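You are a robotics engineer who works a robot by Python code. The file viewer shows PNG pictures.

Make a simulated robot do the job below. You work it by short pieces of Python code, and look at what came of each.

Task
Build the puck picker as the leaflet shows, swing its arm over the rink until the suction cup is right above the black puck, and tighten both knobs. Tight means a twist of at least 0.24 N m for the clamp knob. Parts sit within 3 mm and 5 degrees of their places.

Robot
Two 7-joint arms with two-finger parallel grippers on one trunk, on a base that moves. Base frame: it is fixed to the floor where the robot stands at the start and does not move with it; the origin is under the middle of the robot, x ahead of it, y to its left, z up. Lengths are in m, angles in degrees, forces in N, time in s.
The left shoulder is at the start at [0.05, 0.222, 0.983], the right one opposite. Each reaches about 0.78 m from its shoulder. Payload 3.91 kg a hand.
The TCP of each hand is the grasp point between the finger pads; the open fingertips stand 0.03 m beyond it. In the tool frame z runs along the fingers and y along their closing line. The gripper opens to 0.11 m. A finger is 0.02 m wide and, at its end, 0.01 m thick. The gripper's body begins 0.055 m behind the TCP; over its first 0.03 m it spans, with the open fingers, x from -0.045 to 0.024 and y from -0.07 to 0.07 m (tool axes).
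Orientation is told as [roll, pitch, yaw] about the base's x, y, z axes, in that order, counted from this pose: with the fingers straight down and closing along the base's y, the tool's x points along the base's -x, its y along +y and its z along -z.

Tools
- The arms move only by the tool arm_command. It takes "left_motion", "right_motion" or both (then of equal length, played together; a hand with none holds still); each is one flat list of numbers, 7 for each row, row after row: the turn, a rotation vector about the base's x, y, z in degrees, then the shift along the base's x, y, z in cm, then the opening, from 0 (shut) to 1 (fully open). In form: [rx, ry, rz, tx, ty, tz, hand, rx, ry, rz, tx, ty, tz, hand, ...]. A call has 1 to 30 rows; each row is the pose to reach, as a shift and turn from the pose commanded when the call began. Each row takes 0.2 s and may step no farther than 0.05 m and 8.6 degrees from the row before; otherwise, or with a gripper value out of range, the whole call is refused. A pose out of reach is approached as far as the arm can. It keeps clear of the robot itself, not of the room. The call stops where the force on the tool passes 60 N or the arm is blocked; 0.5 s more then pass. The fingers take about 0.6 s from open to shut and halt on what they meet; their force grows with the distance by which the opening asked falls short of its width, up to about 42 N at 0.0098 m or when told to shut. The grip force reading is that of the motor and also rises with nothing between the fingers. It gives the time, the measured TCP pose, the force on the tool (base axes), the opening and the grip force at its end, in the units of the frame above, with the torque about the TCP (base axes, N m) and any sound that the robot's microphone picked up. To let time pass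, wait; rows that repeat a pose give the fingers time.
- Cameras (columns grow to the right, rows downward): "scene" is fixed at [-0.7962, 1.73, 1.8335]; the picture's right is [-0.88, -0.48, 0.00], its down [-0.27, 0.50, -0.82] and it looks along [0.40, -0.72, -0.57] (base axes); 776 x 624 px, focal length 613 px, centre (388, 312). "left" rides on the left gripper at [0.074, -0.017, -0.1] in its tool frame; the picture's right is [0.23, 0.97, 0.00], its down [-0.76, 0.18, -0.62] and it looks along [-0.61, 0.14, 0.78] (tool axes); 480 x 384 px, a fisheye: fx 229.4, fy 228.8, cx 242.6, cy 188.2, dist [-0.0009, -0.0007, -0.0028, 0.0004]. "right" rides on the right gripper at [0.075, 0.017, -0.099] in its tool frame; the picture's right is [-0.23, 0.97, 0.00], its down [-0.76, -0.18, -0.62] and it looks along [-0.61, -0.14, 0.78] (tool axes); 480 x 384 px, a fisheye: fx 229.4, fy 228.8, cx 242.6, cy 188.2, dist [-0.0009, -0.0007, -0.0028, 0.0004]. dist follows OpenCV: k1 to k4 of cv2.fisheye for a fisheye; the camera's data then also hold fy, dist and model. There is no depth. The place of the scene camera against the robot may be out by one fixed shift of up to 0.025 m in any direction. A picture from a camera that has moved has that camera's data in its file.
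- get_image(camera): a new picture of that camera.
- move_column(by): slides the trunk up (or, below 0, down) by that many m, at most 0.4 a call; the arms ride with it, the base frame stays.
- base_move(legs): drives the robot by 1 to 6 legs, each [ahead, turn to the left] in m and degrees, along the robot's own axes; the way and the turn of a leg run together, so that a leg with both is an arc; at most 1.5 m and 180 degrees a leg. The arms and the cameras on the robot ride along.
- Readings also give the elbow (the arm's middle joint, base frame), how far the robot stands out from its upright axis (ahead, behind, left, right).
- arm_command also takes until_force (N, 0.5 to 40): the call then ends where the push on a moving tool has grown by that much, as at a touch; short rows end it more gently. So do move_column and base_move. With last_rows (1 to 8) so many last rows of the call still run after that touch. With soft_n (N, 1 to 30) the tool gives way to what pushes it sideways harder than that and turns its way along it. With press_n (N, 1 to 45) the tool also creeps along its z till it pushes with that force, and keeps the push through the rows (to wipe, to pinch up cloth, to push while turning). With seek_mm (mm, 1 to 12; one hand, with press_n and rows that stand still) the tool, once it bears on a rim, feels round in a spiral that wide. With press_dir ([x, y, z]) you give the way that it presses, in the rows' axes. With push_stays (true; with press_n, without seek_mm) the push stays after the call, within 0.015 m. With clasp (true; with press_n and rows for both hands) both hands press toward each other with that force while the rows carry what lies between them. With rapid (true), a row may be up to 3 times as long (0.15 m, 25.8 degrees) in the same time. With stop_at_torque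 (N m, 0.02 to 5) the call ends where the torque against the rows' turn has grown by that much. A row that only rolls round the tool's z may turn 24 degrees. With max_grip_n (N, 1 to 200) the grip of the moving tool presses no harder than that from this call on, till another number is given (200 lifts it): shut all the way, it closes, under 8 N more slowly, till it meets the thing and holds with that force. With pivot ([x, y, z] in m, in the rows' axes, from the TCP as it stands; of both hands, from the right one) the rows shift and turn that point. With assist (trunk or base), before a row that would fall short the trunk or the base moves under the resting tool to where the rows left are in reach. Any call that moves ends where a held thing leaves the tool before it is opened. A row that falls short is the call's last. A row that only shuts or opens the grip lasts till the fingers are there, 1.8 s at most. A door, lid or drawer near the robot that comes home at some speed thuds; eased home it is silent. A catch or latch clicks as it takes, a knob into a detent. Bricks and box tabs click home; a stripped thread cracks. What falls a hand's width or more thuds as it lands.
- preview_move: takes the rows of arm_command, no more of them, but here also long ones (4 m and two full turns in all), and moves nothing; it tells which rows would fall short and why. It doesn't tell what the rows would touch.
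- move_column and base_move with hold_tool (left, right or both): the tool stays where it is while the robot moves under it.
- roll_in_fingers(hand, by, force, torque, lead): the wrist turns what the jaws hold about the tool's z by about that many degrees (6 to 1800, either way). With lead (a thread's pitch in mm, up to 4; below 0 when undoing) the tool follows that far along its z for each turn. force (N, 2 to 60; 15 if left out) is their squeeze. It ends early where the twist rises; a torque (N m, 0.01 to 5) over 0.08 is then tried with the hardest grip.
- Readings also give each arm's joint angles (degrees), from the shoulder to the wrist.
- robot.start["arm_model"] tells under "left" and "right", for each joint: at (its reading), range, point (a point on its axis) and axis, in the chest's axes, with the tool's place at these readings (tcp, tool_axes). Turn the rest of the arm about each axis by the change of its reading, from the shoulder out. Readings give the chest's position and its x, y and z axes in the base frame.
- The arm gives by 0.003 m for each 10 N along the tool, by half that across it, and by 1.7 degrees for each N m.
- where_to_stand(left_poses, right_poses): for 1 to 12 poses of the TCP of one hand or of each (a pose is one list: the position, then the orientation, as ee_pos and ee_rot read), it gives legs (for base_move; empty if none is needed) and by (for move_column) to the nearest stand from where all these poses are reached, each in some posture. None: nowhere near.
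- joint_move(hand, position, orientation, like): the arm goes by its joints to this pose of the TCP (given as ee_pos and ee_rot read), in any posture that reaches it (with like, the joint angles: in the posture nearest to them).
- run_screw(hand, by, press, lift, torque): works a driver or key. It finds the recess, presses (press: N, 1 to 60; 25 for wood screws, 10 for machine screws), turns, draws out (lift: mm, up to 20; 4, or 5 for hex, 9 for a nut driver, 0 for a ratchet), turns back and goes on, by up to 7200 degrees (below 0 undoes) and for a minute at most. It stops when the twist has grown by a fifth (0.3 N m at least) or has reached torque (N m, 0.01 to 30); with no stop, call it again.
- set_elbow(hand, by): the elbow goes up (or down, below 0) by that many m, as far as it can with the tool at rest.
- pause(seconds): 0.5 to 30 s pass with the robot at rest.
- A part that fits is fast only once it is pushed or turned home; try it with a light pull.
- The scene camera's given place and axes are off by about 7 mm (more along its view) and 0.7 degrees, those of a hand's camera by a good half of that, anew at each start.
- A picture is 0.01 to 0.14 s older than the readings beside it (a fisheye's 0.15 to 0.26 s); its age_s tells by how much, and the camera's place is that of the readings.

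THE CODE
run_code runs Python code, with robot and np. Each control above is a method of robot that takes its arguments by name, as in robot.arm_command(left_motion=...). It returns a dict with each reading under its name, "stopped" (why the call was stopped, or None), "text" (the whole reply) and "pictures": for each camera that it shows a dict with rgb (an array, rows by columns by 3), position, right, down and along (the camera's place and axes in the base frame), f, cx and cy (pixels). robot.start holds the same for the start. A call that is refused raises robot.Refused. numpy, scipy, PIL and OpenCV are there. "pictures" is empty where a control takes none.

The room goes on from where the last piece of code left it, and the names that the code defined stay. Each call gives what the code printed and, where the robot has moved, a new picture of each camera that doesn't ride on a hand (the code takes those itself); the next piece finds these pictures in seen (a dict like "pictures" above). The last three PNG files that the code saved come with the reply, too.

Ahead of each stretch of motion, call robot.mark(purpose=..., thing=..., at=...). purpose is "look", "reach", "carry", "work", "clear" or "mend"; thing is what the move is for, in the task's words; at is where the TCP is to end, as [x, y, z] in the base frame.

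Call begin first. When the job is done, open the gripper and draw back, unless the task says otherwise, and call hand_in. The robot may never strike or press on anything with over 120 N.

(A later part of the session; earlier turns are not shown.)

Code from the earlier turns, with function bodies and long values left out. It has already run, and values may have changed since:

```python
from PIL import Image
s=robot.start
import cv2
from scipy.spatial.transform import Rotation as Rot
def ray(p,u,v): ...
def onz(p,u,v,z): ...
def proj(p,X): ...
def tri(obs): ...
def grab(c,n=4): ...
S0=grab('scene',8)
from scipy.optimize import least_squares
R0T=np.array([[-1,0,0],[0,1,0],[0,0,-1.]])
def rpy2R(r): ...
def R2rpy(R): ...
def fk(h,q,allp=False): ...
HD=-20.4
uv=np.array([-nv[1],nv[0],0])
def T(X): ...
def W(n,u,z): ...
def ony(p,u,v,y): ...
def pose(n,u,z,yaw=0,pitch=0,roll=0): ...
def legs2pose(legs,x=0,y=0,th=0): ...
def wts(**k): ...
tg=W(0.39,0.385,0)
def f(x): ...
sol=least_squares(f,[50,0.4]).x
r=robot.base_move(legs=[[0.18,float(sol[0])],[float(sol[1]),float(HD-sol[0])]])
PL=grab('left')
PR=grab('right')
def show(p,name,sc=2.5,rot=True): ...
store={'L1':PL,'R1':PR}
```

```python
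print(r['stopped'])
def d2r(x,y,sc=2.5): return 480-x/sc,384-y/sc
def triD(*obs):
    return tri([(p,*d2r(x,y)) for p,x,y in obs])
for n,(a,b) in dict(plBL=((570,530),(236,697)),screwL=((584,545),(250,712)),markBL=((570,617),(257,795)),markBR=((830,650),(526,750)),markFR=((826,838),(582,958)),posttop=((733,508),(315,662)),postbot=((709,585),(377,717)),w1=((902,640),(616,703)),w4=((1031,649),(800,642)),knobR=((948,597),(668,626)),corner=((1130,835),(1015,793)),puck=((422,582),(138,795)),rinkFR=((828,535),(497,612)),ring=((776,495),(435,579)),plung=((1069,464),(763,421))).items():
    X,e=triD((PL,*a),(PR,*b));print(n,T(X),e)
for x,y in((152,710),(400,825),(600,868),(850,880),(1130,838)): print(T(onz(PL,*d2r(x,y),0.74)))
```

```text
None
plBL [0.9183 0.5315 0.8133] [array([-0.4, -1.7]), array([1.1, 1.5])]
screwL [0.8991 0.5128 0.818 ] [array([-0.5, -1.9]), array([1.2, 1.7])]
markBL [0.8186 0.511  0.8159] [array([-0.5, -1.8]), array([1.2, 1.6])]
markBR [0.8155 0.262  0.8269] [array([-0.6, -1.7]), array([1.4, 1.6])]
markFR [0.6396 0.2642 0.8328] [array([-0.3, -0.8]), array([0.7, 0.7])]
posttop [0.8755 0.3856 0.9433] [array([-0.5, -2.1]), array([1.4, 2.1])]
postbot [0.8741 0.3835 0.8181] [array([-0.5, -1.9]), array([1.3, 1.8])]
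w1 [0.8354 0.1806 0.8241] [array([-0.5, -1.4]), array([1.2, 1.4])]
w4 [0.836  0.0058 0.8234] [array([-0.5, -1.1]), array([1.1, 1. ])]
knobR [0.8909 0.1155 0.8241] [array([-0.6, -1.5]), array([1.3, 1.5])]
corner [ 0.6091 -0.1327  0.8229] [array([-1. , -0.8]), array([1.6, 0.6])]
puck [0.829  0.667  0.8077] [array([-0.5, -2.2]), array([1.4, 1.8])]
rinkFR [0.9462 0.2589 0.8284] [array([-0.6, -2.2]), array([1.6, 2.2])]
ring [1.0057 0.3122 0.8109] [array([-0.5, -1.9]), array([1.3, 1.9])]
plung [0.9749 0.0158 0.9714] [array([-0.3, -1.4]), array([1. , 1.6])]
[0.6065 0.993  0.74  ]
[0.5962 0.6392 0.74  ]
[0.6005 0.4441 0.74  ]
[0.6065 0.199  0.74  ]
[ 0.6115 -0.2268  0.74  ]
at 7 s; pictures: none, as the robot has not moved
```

```python
from PIL import ImageDraw
S1=grab('scene',3)
st=r
def overlay(S,st,box,sc,name):
    im=Image.fromarray(S['rgb']).crop(box).resize(((box[2]-box[0])*sc,(box[3]-box[1])*sc),Image.BICUBIC);d=ImageDraw.Draw(im)
    C=np.array(st['chest position']);CA=np.array(st['chest axes']).T
    pts=[]
    for h in('left','right'):
        P=np.array(st[h+'_ee_pos']);R=rpy2R(st[h+'_ee_rot'])
        pts+=[P+R@[0,0.06,0.03],P+R@[0,-0.06,0.03]]
        p,RR,js=fk(h,st[h+'_joint angles'],True)
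        pts+=[C+CA@js[i] for i in(1,3,5)]
    for y in(-0.2,0.2): pts.append(np.array([C[0],C[1],0])+CA@[0,y,0])
    for X in pts:
        u,v=(proj(S,X)[0]-box[:2])*sc;d.ellipse((u-4,v-4,u+4,v+4),outline='red',width=2)
    im.save(name)
overlay(S1,st,(120,30,400,470),3,'a.png')
overlay(S0,s,(300,40,540,480),3,'b.png')
```

```text
at 7 s; pictures: a.png, b.png
```

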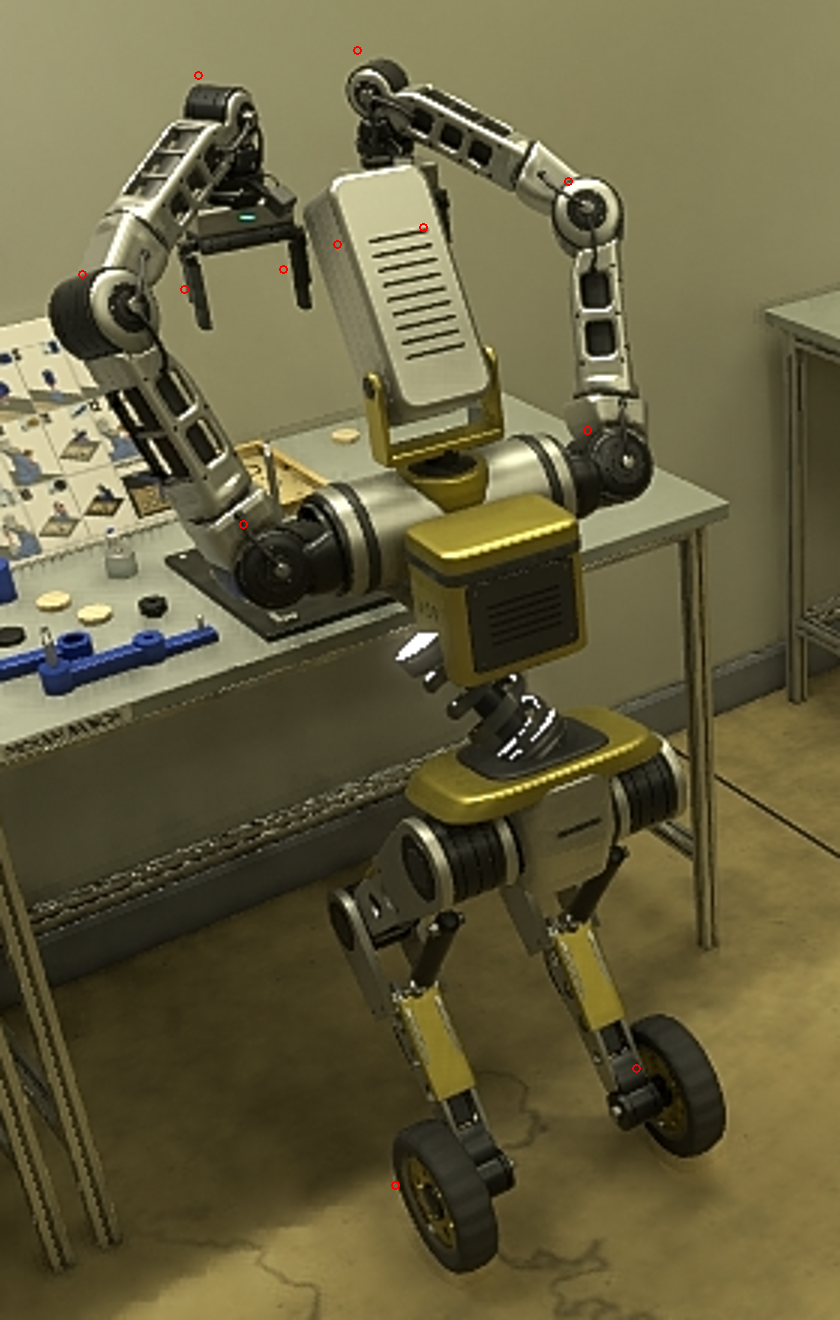

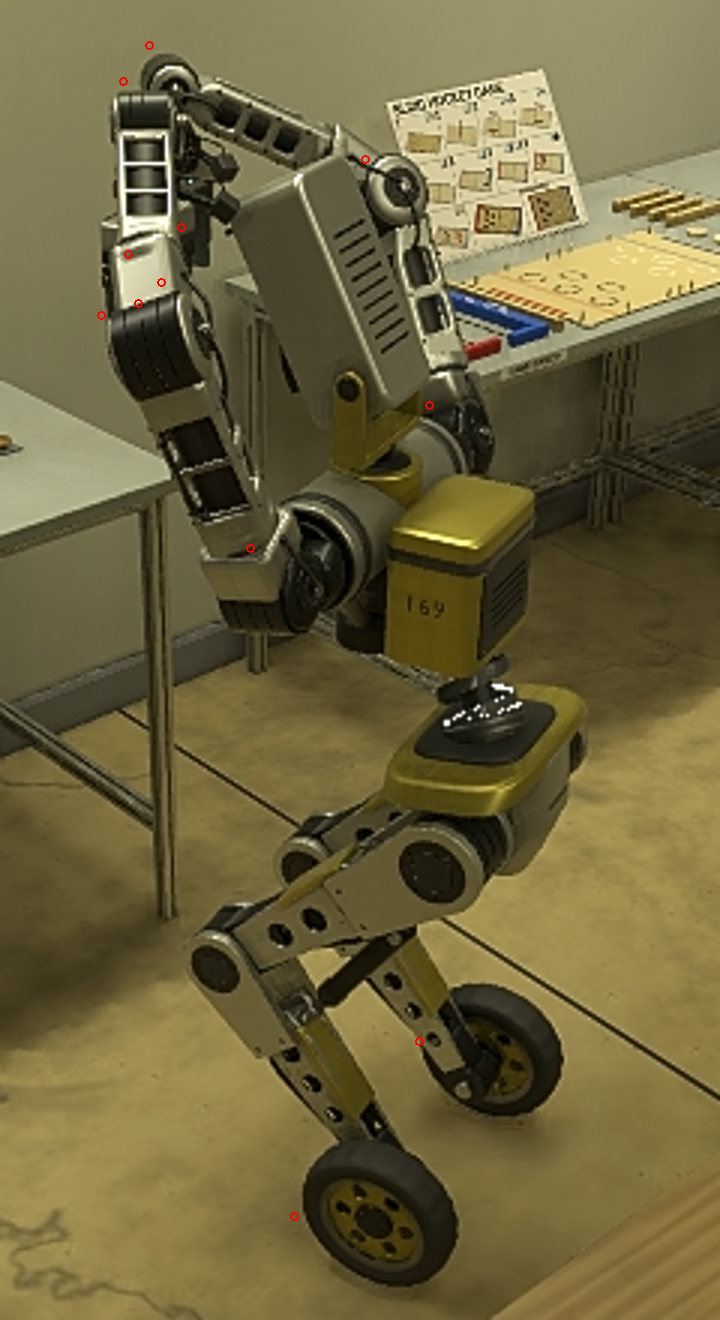

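```python
def brief(r,hs=('left','right')):
    global ST
    ST=r
    print('t',r['time_s'],'stopped:',r['stopped'])
    for h in hs:
        print(h,'nuz',T(np.array(r[h+'_ee_pos'])),'rot',np.array(r[h+'_ee_rot'])-[0,0,HD],'F',T(np.array(r[h+'_force'])).round(1),'M',T(np.array(r[h+'_moment'])).round(2),'gap',r[h+'_finger_gap'],r[h+'_finger_force'],'q',r[h+'_joint angles'])
    known={'stopped','text','pictures','time_s','trunk travel left (down, up)','robot x, y, heading','stands out','chest position','chest axes'}
    for k,v in r.items():
        if k not in known and not(k.startswith('left_') or k.startswith('right_')): print(' >',k,v)
        elif (k.startswith('left_') or k.startswith('right_')) and k.split('_',1)[1] not in('ee_pos','ee_rot','force','moment','finger_gap','finger_force','joint angles','elbow'): print(' >',k,v)
    print('chest',T(np.array(r['chest position'])),r['robot x, y, heading'][2])
robot.mark(purpose='reach',thing='the bench with the puck picker parts',at=list(W(0.84,0.23,1.187)))
r=robot.move_column(by=0.10,hold_tool='both');brief(r)
r=robot.base_move(legs=[[0.064,3.0]]);brief(r);print(r['text'][-300:])
PL=grab('left');PR=grab('right');store.update(L2=PL,R2=PR)
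show(PL,'left.png');show(PR,'right.png')
```

```text
t 9.0 stopped: None
left nuz [0.668  0.4637 1.207 ] rot [-0.3  0.  -3. ] F [0.1 0.1 0.7] M [ 0.01  0.03 -0.03] gap 0.11 0.2 q [166.8, 29.3, -115.6, 103.1, -24.5, 97.3, -117.7]
right nuz [0.7744 0.2158 1.1857] rot [-0.1  0.  -3.1] F [ 0.2 -0.2  0.1] M [-0.   -0.02 -0.04] gap 0.1102 0.1 q [152.8, 27.2, -121.0, 88.2, -37.4, 97.8, -131.0]
chest [0.4026 0.3737 1.081 ] -23.4
t 10.3 stopped: None
left nuz [0.7262 0.4752 1.2076] rot [ 0.   0.  -0.1] F [ 0.4  0.1 -0.2] M [0.01 0.03 0.01] gap 0.11 0.1 q [166.8, 29.2, -115.6, 103.0, -24.4, 97.4, -117.7]
right nuz [0.8458 0.2336 1.186 ] rot [ 0.   0.1 -0.1] F [-0.3 -0.3 -0.5] M [-0.02 -0.02  0.03] gap 0.1102 0.1 q [152.8, 27.2, -121.0, 88.1, -37.4, 97.9, -131.0]
chest [0.4672 0.372  1.0824] -20.6
]
right_elbow: [0.6169, -0.1973, 1.322]
trunk travel left (down, up): [-0.325, 0.157]
robot x, y, heading: [0.5673, 0.1867, -20.6]
stands out: [0.427, 0.293, 0.419, 0.416]
chest position: [0.5676, 0.1858, 1.0824]
chest axes: [[0.9367, -0.3502, -0.0003], [0.3502, 0.9367, 0.0], [0.0003, -0.0001, 1.0]]
at 10 s; pictures: scene, left.png, right.png
```

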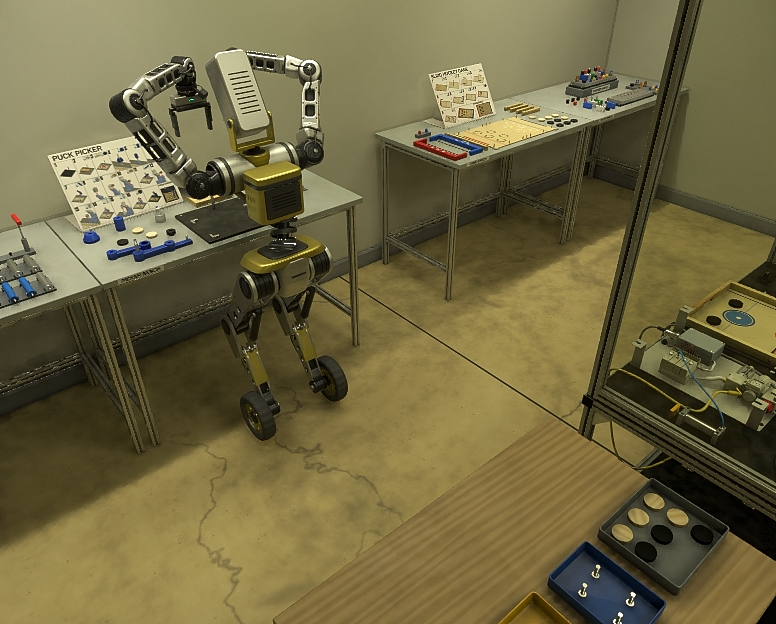

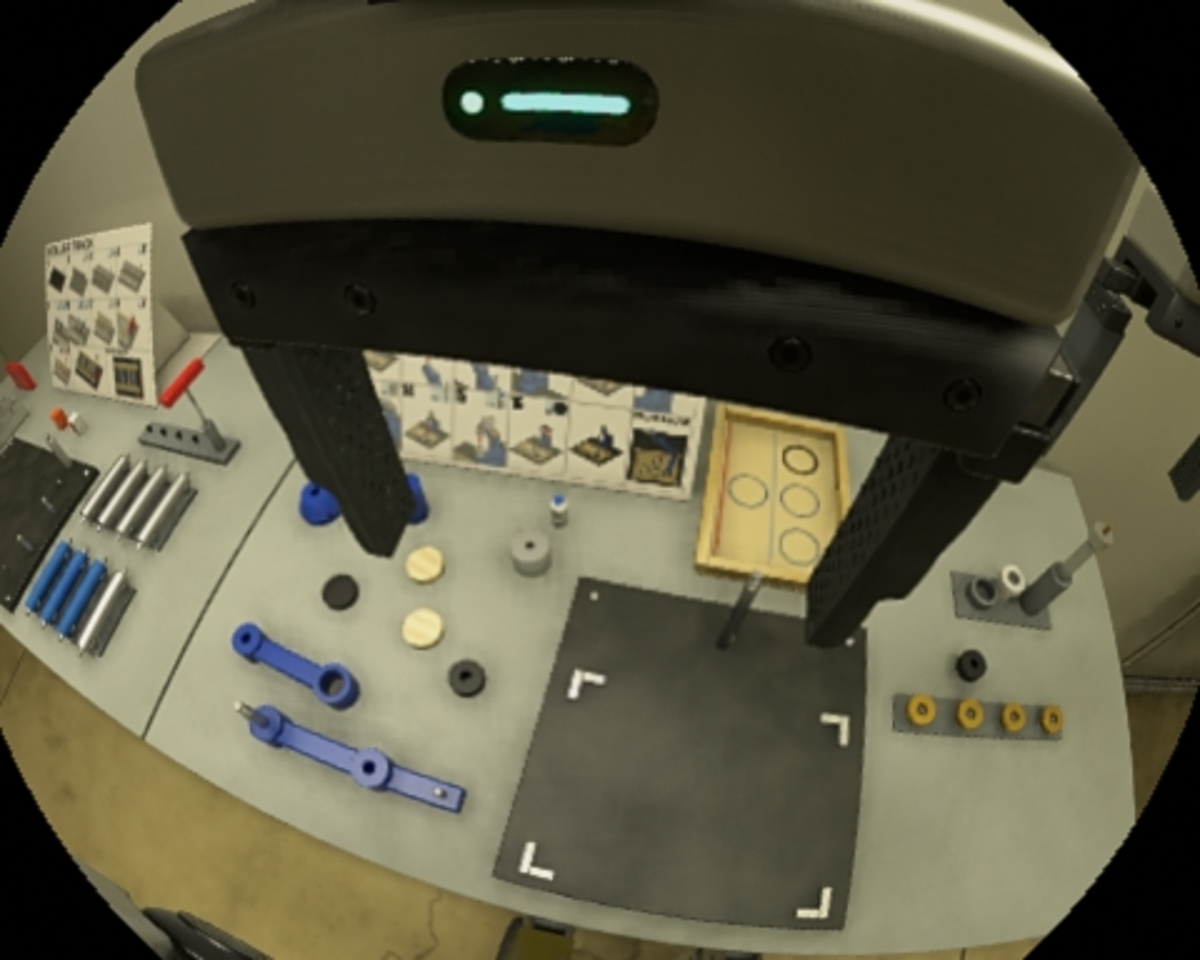

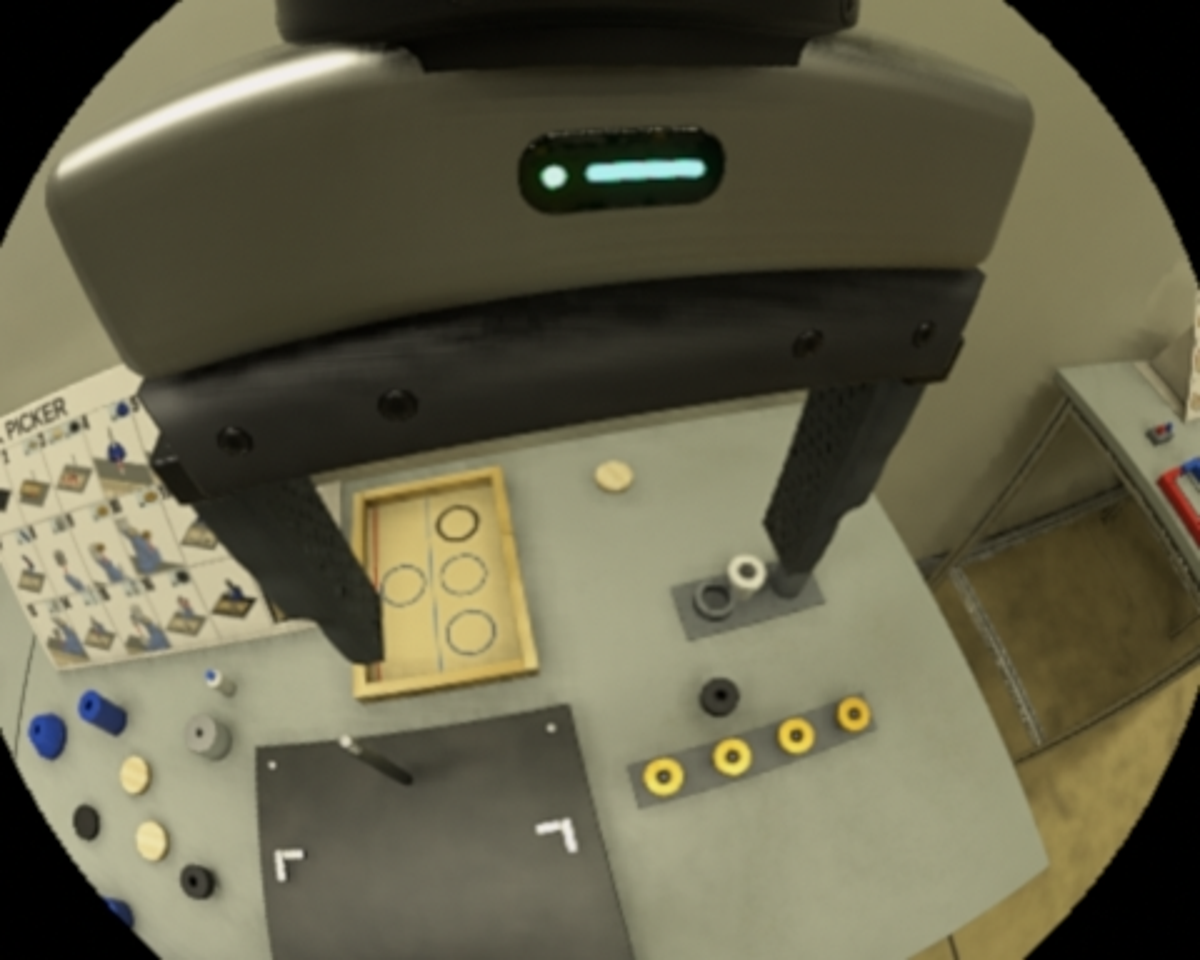

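```python
from scipy.ndimage import gaussian_filter1d
from scipy.spatial.transform import Slerp
def RT(yaw=0,fwd=0,roll=0):
    return Rot.from_euler('xyz',[roll,-fwd,HD+yaw],degrees=True).as_matrix()@R0T
def cur(h): return np.array(ST[h+'_ee_pos']),rpy2R(ST[h+'_ee_rot'])
GRIP={'left':1.0,'right':1.0}
def dense(h,wps,vmax,wmax,blend,start=None):
    P0,R0_=start if start is not None else cur(h)
    Ps=[P0];Rs=[R0_];Gs=[GRIP[h]]
    for w in wps:
        Ps.append(Ps[-1] if w[0] is None else W(*w[0]));Rs.append(Rs[-1] if (len(w)<2 or w[1] is None) else w[1]);Gs.append(Gs[-1] if (len(w)<3 or w[2] is None) else w[2])
    ts=[0];rv=[]
    for i in range(1,len(Ps)):
        a=np.degrees(Rot.from_matrix(Rs[i]@Rs[i-1].T).magnitude())
        ts.append(ts[-1]+max(np.linalg.norm(Ps[i]-Ps[i-1])/vmax,a/wmax,0.05))
    ts=np.array(ts);N=max(int(ts[-1]*20),20);tt=np.linspace(0,ts[-1],N)
    P=np.stack([np.interp(tt,ts,np.array(Ps)[:,k]) for k in range(3)],1)
    Q=Slerp(ts,Rot.from_matrix(np.array(Rs)))(tt).as_quat()
    for i in range(1,N):
        if Q[i]@Q[i-1]<0:Q[i]*=-1
    G=np.interp(tt,ts,Gs)
    if blend>0 and len(wps)>1:
        sg=blend*N/ts[-1];m=min(int(3*sg)+1,N-1)
        def sm(A):
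            B=np.concatenate([2*A[0]-A[m:0:-1],A,2*A[-1]-A[-2:-m-2:-1]]);return gaussian_filter1d(B,sg,axis=0,truncate=2.9,mode='nearest')[m:-m]
        P2=sm(P);Q2=sm(Q);P2[0]=P[0];P2[-1]=P[-1];Q2[0]=Q[0];Q2[-1]=Q[-1];P=P2;Q=Q2/np.linalg.norm(Q2,axis=1,keepdims=True)
    return ts[-1],P,Q,G
def profile(n,ease):
    t=(np.arange(n)+0.5)
    v=np.minimum(1,np.minimum(t+0.3,n-t+0.1)/max(ease,1e-6)) if ease>0 else np.ones(n)
    return np.cumsum(v)/v.sum(),v.sum()
def plan(left=None,right=None,vmax=0.042,wmax=7.8,blend=0.6,ease=2.0,n=None):
    D={h:dense(h,w,vmax,wmax,blend) for h,w in(('left',left),('right',right)) if w}
    Tm=max(d[0] for d in D.values())
    if n is None:
        n=1
        while profile(n,ease)[1]<Tm: n+=1
    sfr=profile(n,ease)[0]
    out={}
    for h,(t,P,Q,G) in D.items():
        x=np.linspace(0,1,len(P))
        I=lambda A:np.stack([np.interp(sfr,x,A[:,k]) for k in range(A.shape[1])],1)
        out[h]=(I(P),Rot.from_quat(I(Q)).as_matrix(),np.interp(sfr,x,G))
    return out
def rows_of(P,R,G,P0,R0_):
    rows=[]
    for p,r_,g in zip(P,R,G):
        rows+=list(np.degrees(Rot.from_matrix(r_@R0_.T).as_rotvec()))+list((p-P0)*100)+[float(np.clip(g,0,1))]
    return [float(round(x,4)) for x in rows]
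def preview(**k):
    pl=plan(**k);args={}
    for h,(P,R,G) in pl.items():
        idx=np.unique(np.linspace(0,len(P)-1,min(30,len(P))).round().astype(int))
        args[h+'_motion']=rows_of(P[idx],R[idx],G[idx],*cur(h))
    r=robot.preview_move(**args);print('preview',len(P),'rows:',r['text']);return r
def go(left=None,right=None,hold=0,opts={},quiet=False,**k):
    global ST
    pl=plan(left,right,**k)
    if hold:
        pl={h:tuple(np.concatenate([A]+[A[-1:]]*hold) for A in v) for h,v in pl.items()}
    n=len(next(iter(pl.values()))[0]);base={h:cur(h) for h in pl}
    nch=(n+29)//30;edges=np.linspace(0,n,nch+1).round().astype(int)
    for a,b in zip(edges[:-1],edges[1:]):
        args={h+'_motion':rows_of(P[a:b],R[a:b],G[a:b],*base[h]) for h,(P,R,G) in pl.items()}
        r=robot.arm_command(**args,**opts);ST=r
        for h,(P,R,G) in pl.items(): base[h]=(P[b-1],R[b-1]);GRIP[h]=float(G[b-1])
        if r['stopped']: break
    if not quiet: brief(r,list(pl))
    return r
def mark(p,t,nuz): robot.mark(purpose=p,thing=t,at=[float(x) for x in W(*nuz)])
CAM={'left':np.array([0.074,-0.017,-0.1]),'right':np.array([0.075,0.017,-0.099])}
for k,(x,y) in(('L2',(690,498)),('L1',(668,457)),('R2',(60,671)),('R1',(50,643))): print(k,T(onz(store[k],*d2r(x,y),0.803)))
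for n,(a,b) in dict(mBL=((577,673),(277,855)),mBR=((846,718),(569,822)),screwL=((594,596),(272,765)),screwR=((850,642),(551,728)),ringK=((800,459),(458,523)),ringF=((799,547),(471,633)),p16=((597,453),(235,603))).items():
    X,e=triD((store['L2'],*a),(store['R2'],*b));print(n,T(X),e)
print(T(onz(store['R2'],*d2r(614,475),0.812)))
LN=np.array([-0.855,0,0.52]);LUP=np.array([0.52,0,0.855])
def leafpose(u,s_,dist,fwd=40,yaw=0):
    c=np.array([1.03,u,0.803])+LUP*s_+LN*dist
    R=RT(yaw,fwd);return T(W(*c)-R@CAM['left']),R
p1,R1=leafpose(0.72,0.14,0.21);print(p1)
preview(left=[(p1,R1)])
```

```text
L2 [1.0565 0.441  0.803 ]
L1 [1.0538 0.4422 0.803 ]
R2 [1.0203 0.8486 0.803 ]
R1 [1.0233 0.8491 0.803 ]
mBL [0.8175 0.5103 0.8253] [array([-0.5, -1.9]), array([1.3, 1.7])]
mBR [0.8189 0.2624 0.8237] [array([-0.7, -1.5]), array([1.4, 1.5])]
screwL [0.9009 0.5145 0.8172] [array([-0.4, -1.7]), array([1.1, 1.6])]
screwR [0.8995 0.2595 0.8195] [array([-0.5, -1.2]), array([1.1, 1.2])]
ringK [1.1331 0.3138 0.8117] [array([-0.3, -1.7]), array([1.1, 1.8])]
ringF [1.0054 0.3144 0.8115] [array([-0.4, -1.6]), array([1.2, 1.6])]
p16 [1.0598 0.5485 0.8423] [array([-0.2, -1.2]), array([0.7, 1.2])]
[1.1521 0.1396 0.812 ]
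[1.0442 0.737  1.0029]
preview 13 rows: every row is in reach
at 10 s; pictures: scene
```

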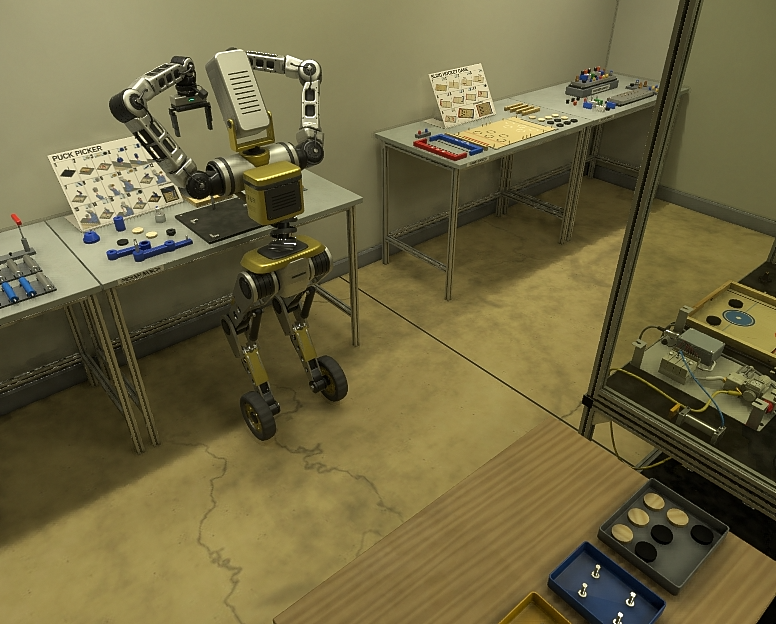

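```python
mark('look','the leaflet',p1)
r=go(left=[(p1,R1)])
PL=grab('left',8);store['L3']=PL;show(PL,'left.png',3)
def rectify(p,O,ex,ey,w,h,res,interp=cv2.INTER_CUBIC):
    xs=(np.arange(int(round(w/res)))+0.5)*res;ys=(np.arange(int(round(h/res)))+0.5)*res
    X=O[None,None]+xs[None,:,None]*ex+ys[:,None,None]*ey
    uv_=proj(p,X.reshape(-1,3)).reshape(len(ys),len(xs),2).astype(np.float32)-0.5
    return cv2.remap(p['rgb'],uv_[...,0],uv_[...,1],interp)
def leaf(p,name,u0=0.87,s0=0.32,w=0.45,h=0.33,res=0.0003,n0=1.04):
    im=rectify(p,W(n0,u0,0.803)+W(*LUP)*s0,-uv,-W(*LUP),w,h,res);Image.fromarray(im).save(name);return im
leaf(PL,'a.png')
```

```text
t 13.5 stopped: None
left nuz [1.0469 0.7393 1.0026] rot [ -0.4 -39.8  -0.1] F [-0.5 -0.2  0.7] M [-0.    0.03  0.01] gap 0.11 0.0 q [124.0, 60.7, -124.1, 91.2, -94.3, 50.8, -147.2]
 > left joints allow a turn about the tool's z of [20.0, -320.0]
chest [0.4674 0.3719 1.082 ] -20.6
at 14 s; pictures: scene, left.png, a.png
```

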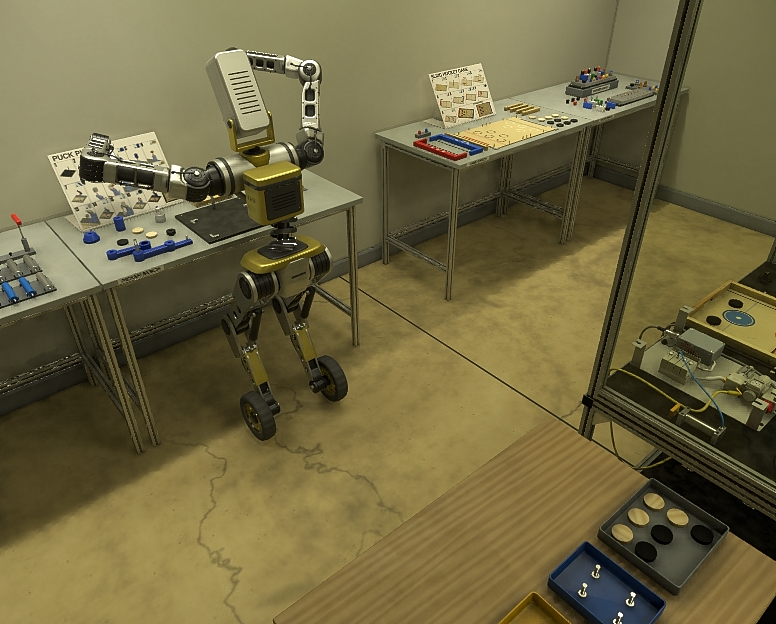

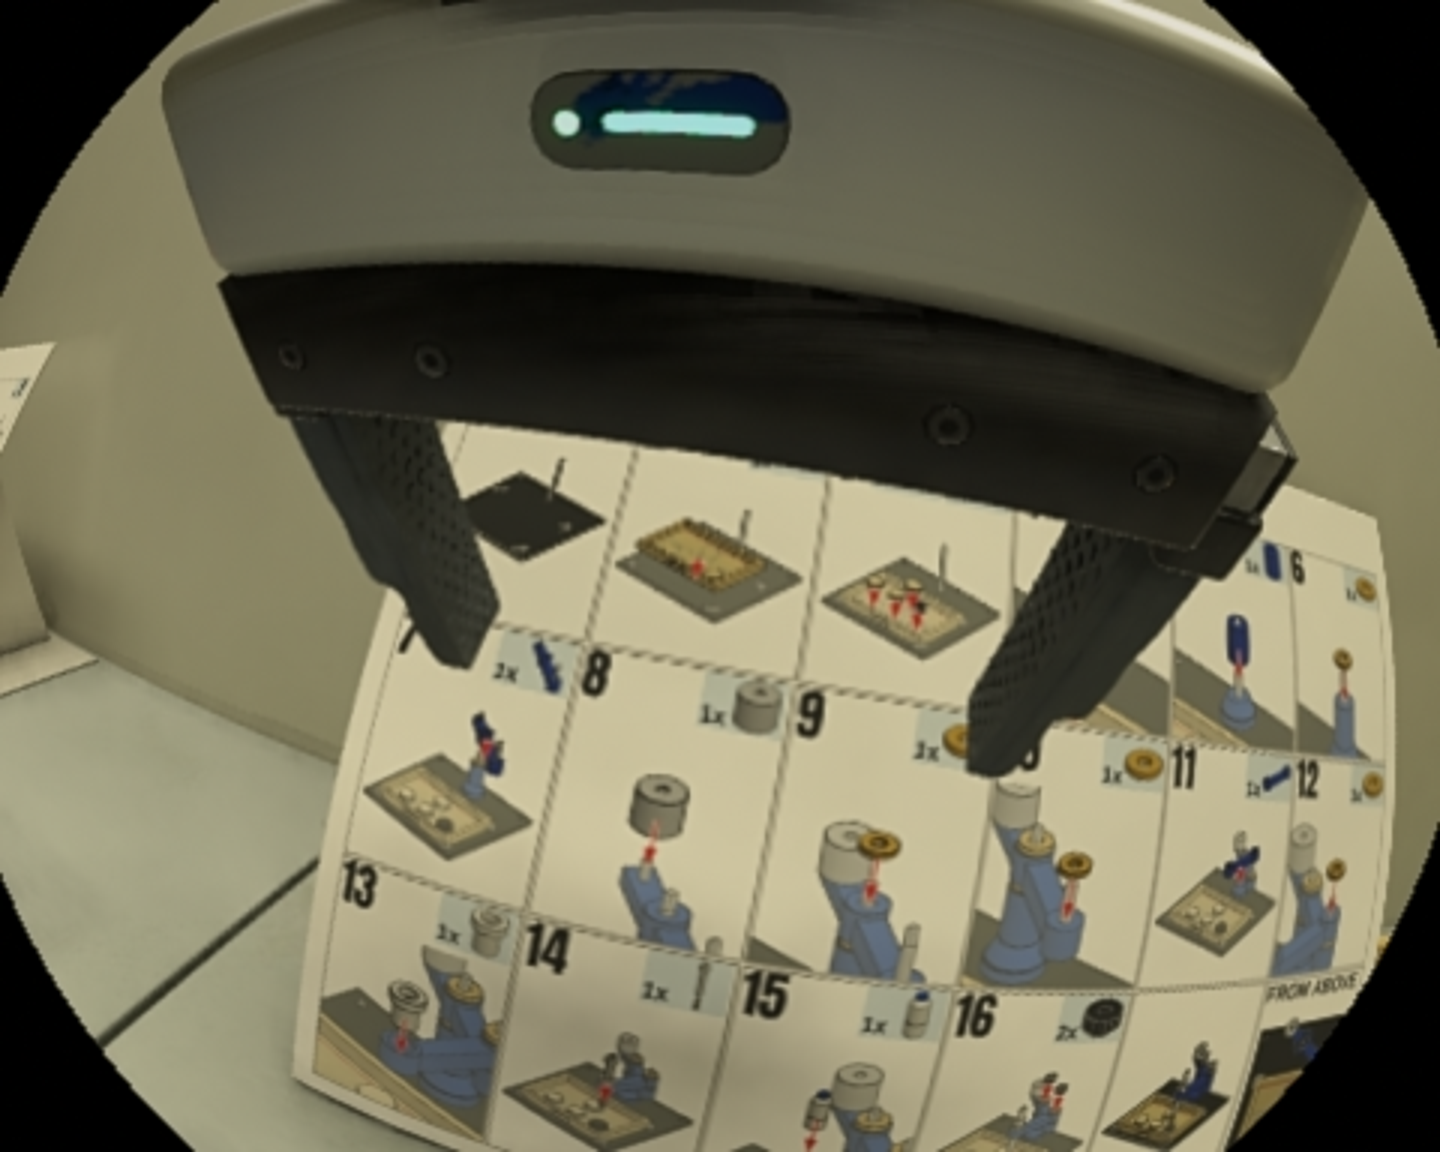

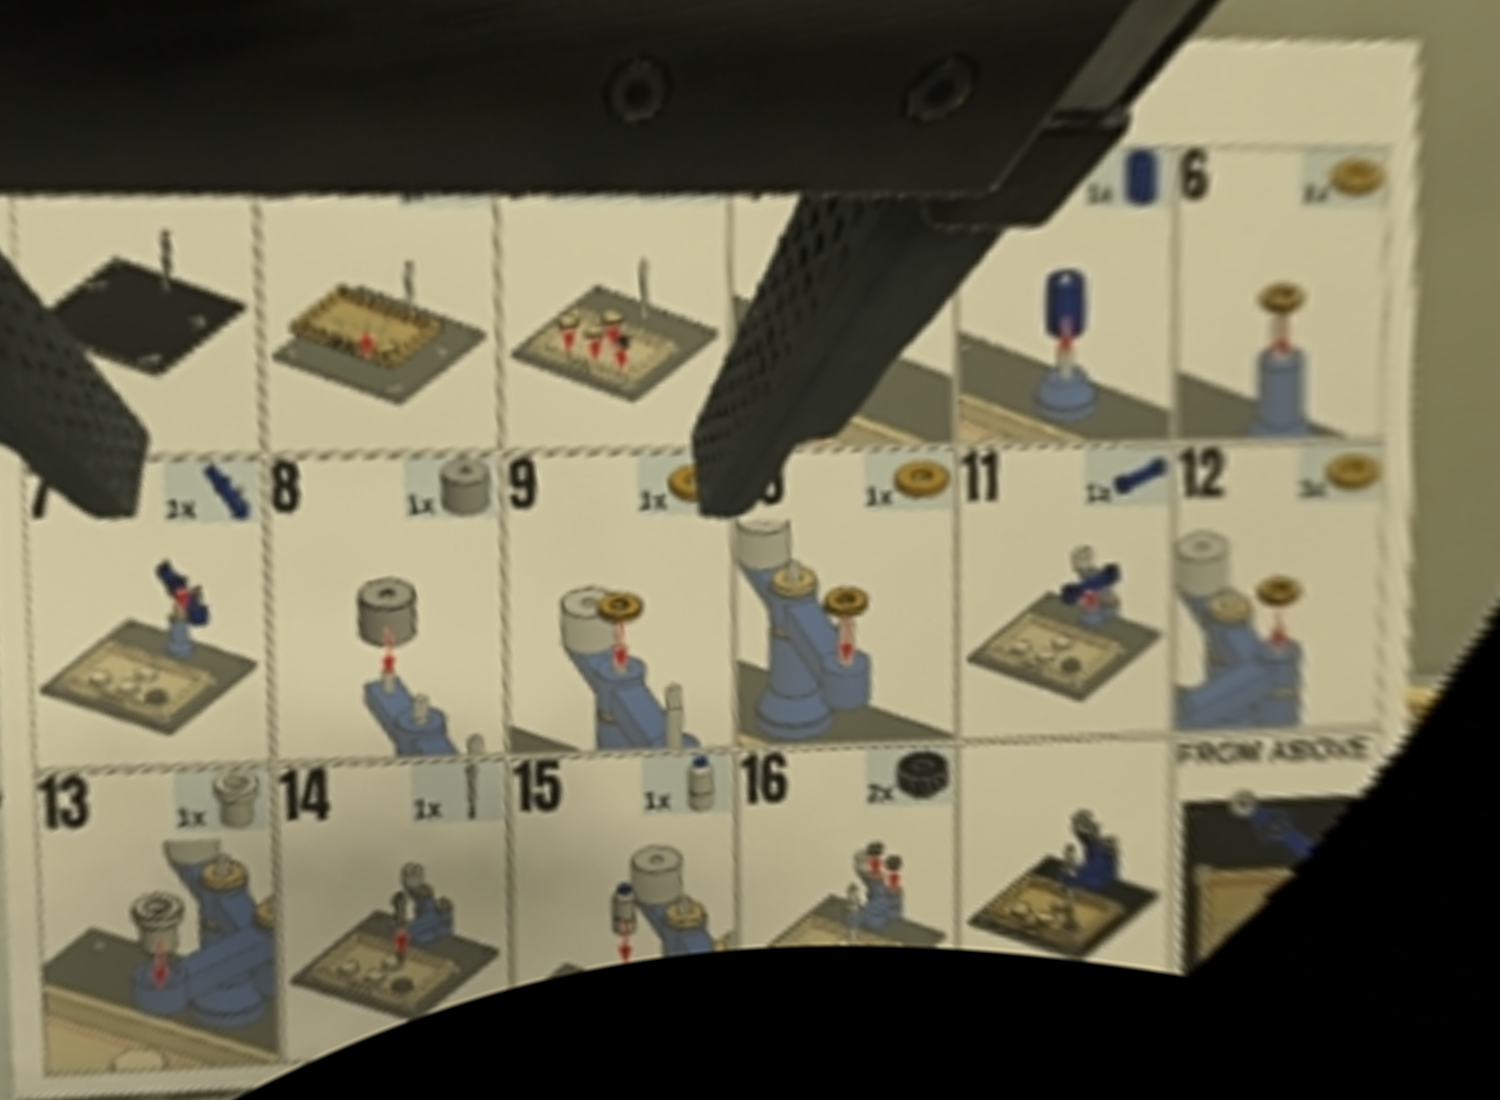

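```python
p2,R2=leafpose(0.535,0.085,0.168);print(p2)
mark('look','the leaflet',p2)
r=go(left=[(p2,R2)])
PL=grab('left',8);store['L4']=PL;show(PL,'left.png',3)
leaf(PL,'a.png',u0=0.74,s0=0.21,w=0.32,h=0.22,res=0.0002,n0=1.05)
```

```text
[1.0515 0.552  0.934 ]
t 15.4 stopped: None
left nuz [1.0491 0.5525 0.9343] rot [  0.5 -40.2   0. ] F [-0.1 -0.3  1. ] M [-0.01  0.03  0.01] gap 0.11 0.1 q [113.4, 37.0, -122.3, 98.9, -114.9, 52.6, -105.2]
 > left joints allow a turn about the tool's z of [70.0, -320.0]
chest [0.4673 0.372  1.082 ] -20.6
at 15 s; pictures: scene, left.png, a.png
```

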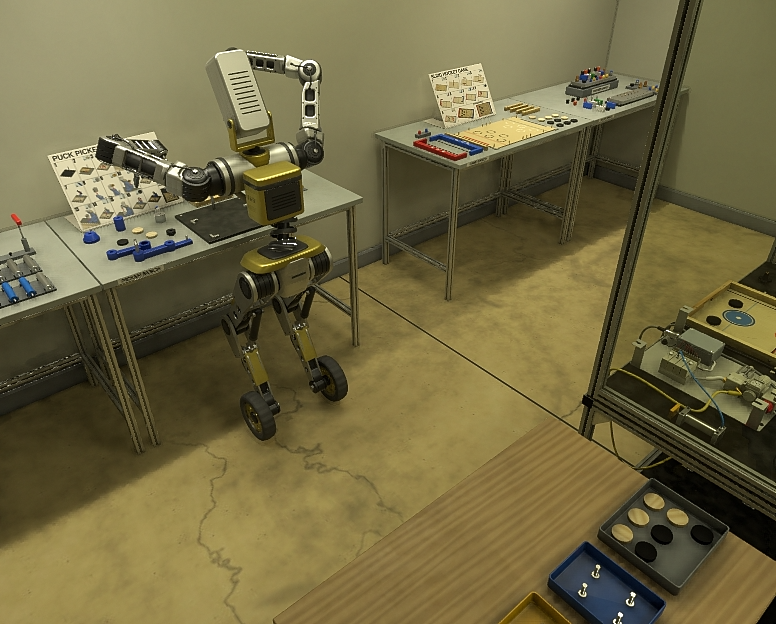

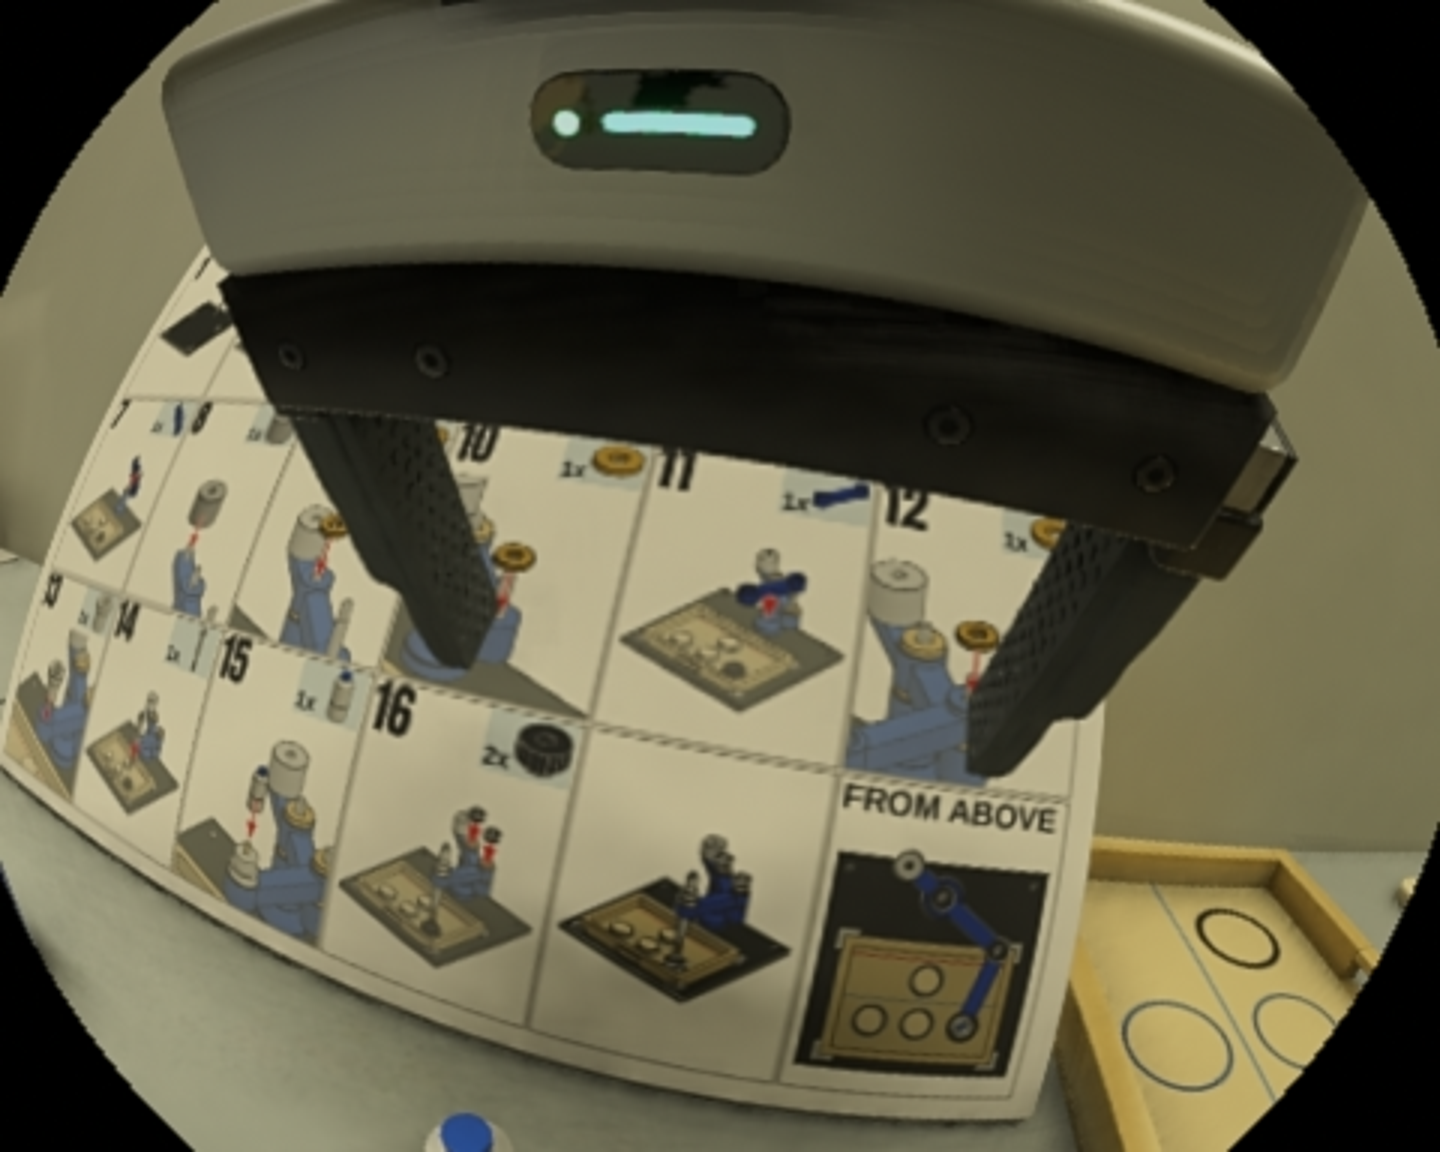

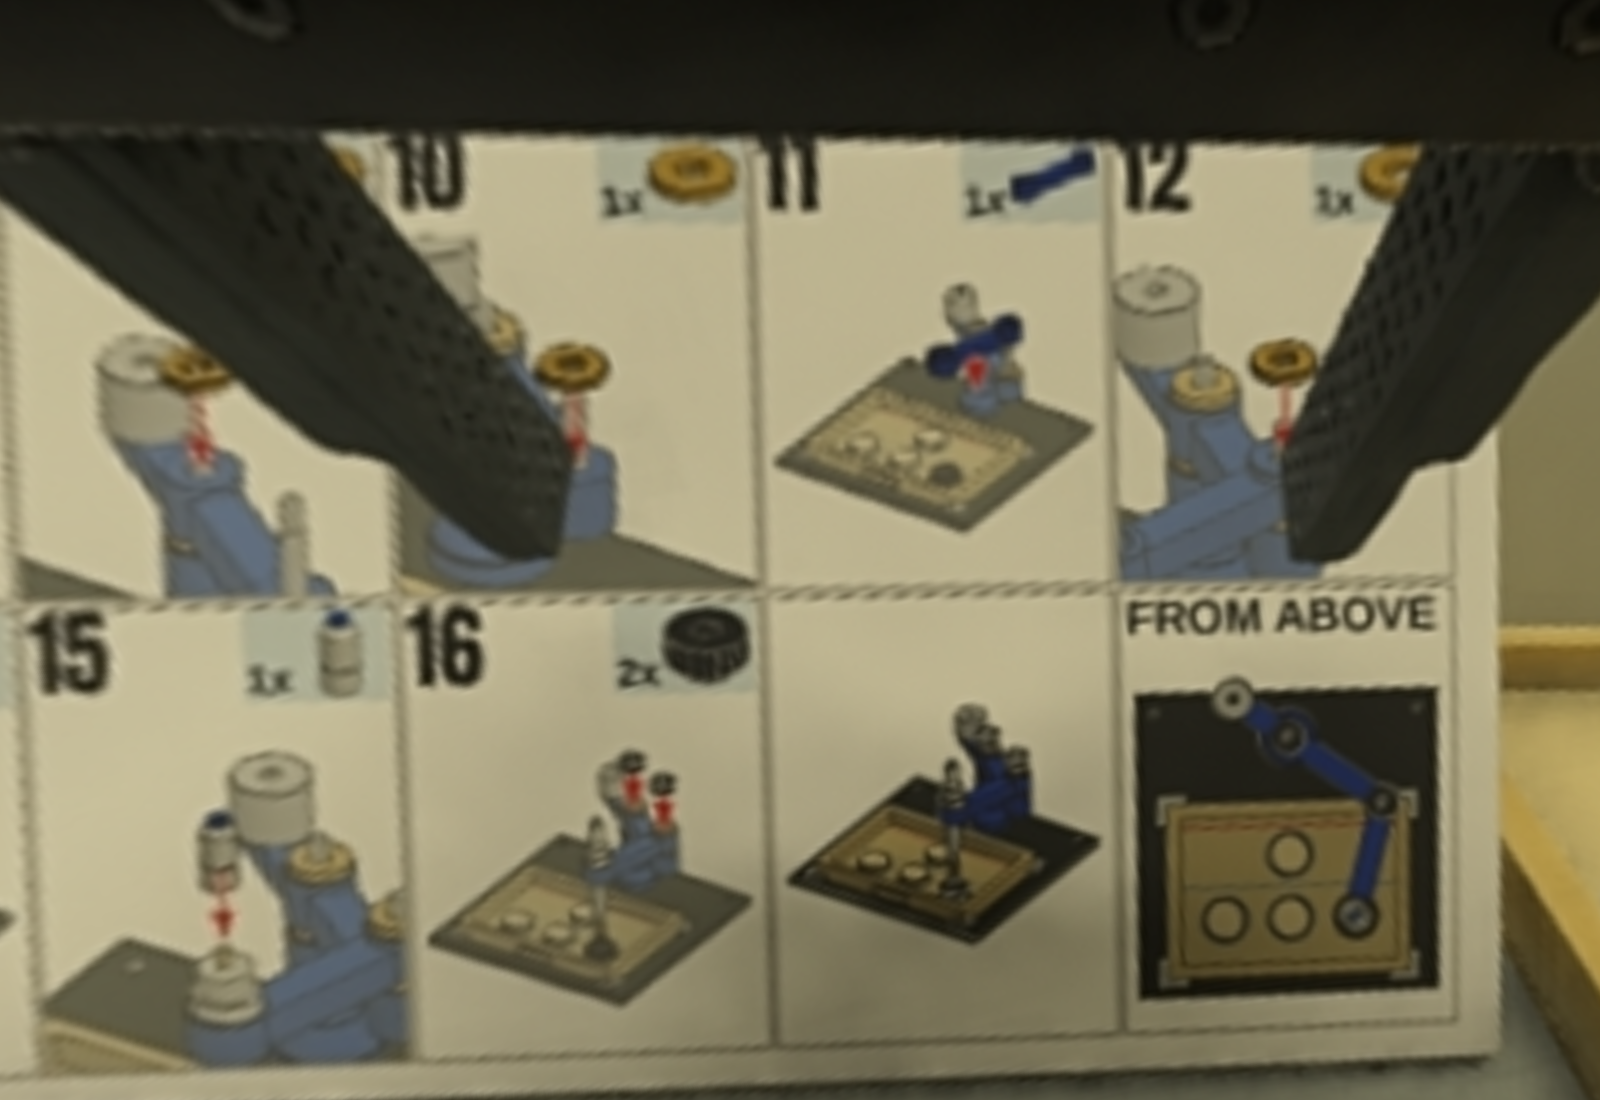

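```python
def sharpen(im,s=3,a=0.8):
    f=im.astype(np.float32);return np.clip(f+a*(f-cv2.GaussianBlur(f,(0,0),s)),0,255).astype(np.uint8)
def gam(im,g=0.7): return (255*(im/255.)**g).astype(np.uint8)
im=leaf(store['L4'],'a.png',u0=0.66,s0=0.095,w=0.225,h=0.10,res=0.000125,n0=1.05);Image.fromarray(gam(sharpen(im,7,1))).save('a.png')
im=leaf(store['L3'],'b.png',u0=0.865,s0=0.10,w=0.225,h=0.10,res=0.000125,n0=1.04);Image.fromarray(gam(sharpen(im,8,1))).save('b.png')
im=leaf(store['L3'],'c.png',u0=0.865,s0=0.26,w=0.23,h=0.17,res=0.00014,n0=1.04);Image.fromarray(gam(sharpen(im,8,1),0.9)).save('c.png')
```

```text
at 15 s; pictures: a.png, b.png, c.png
```

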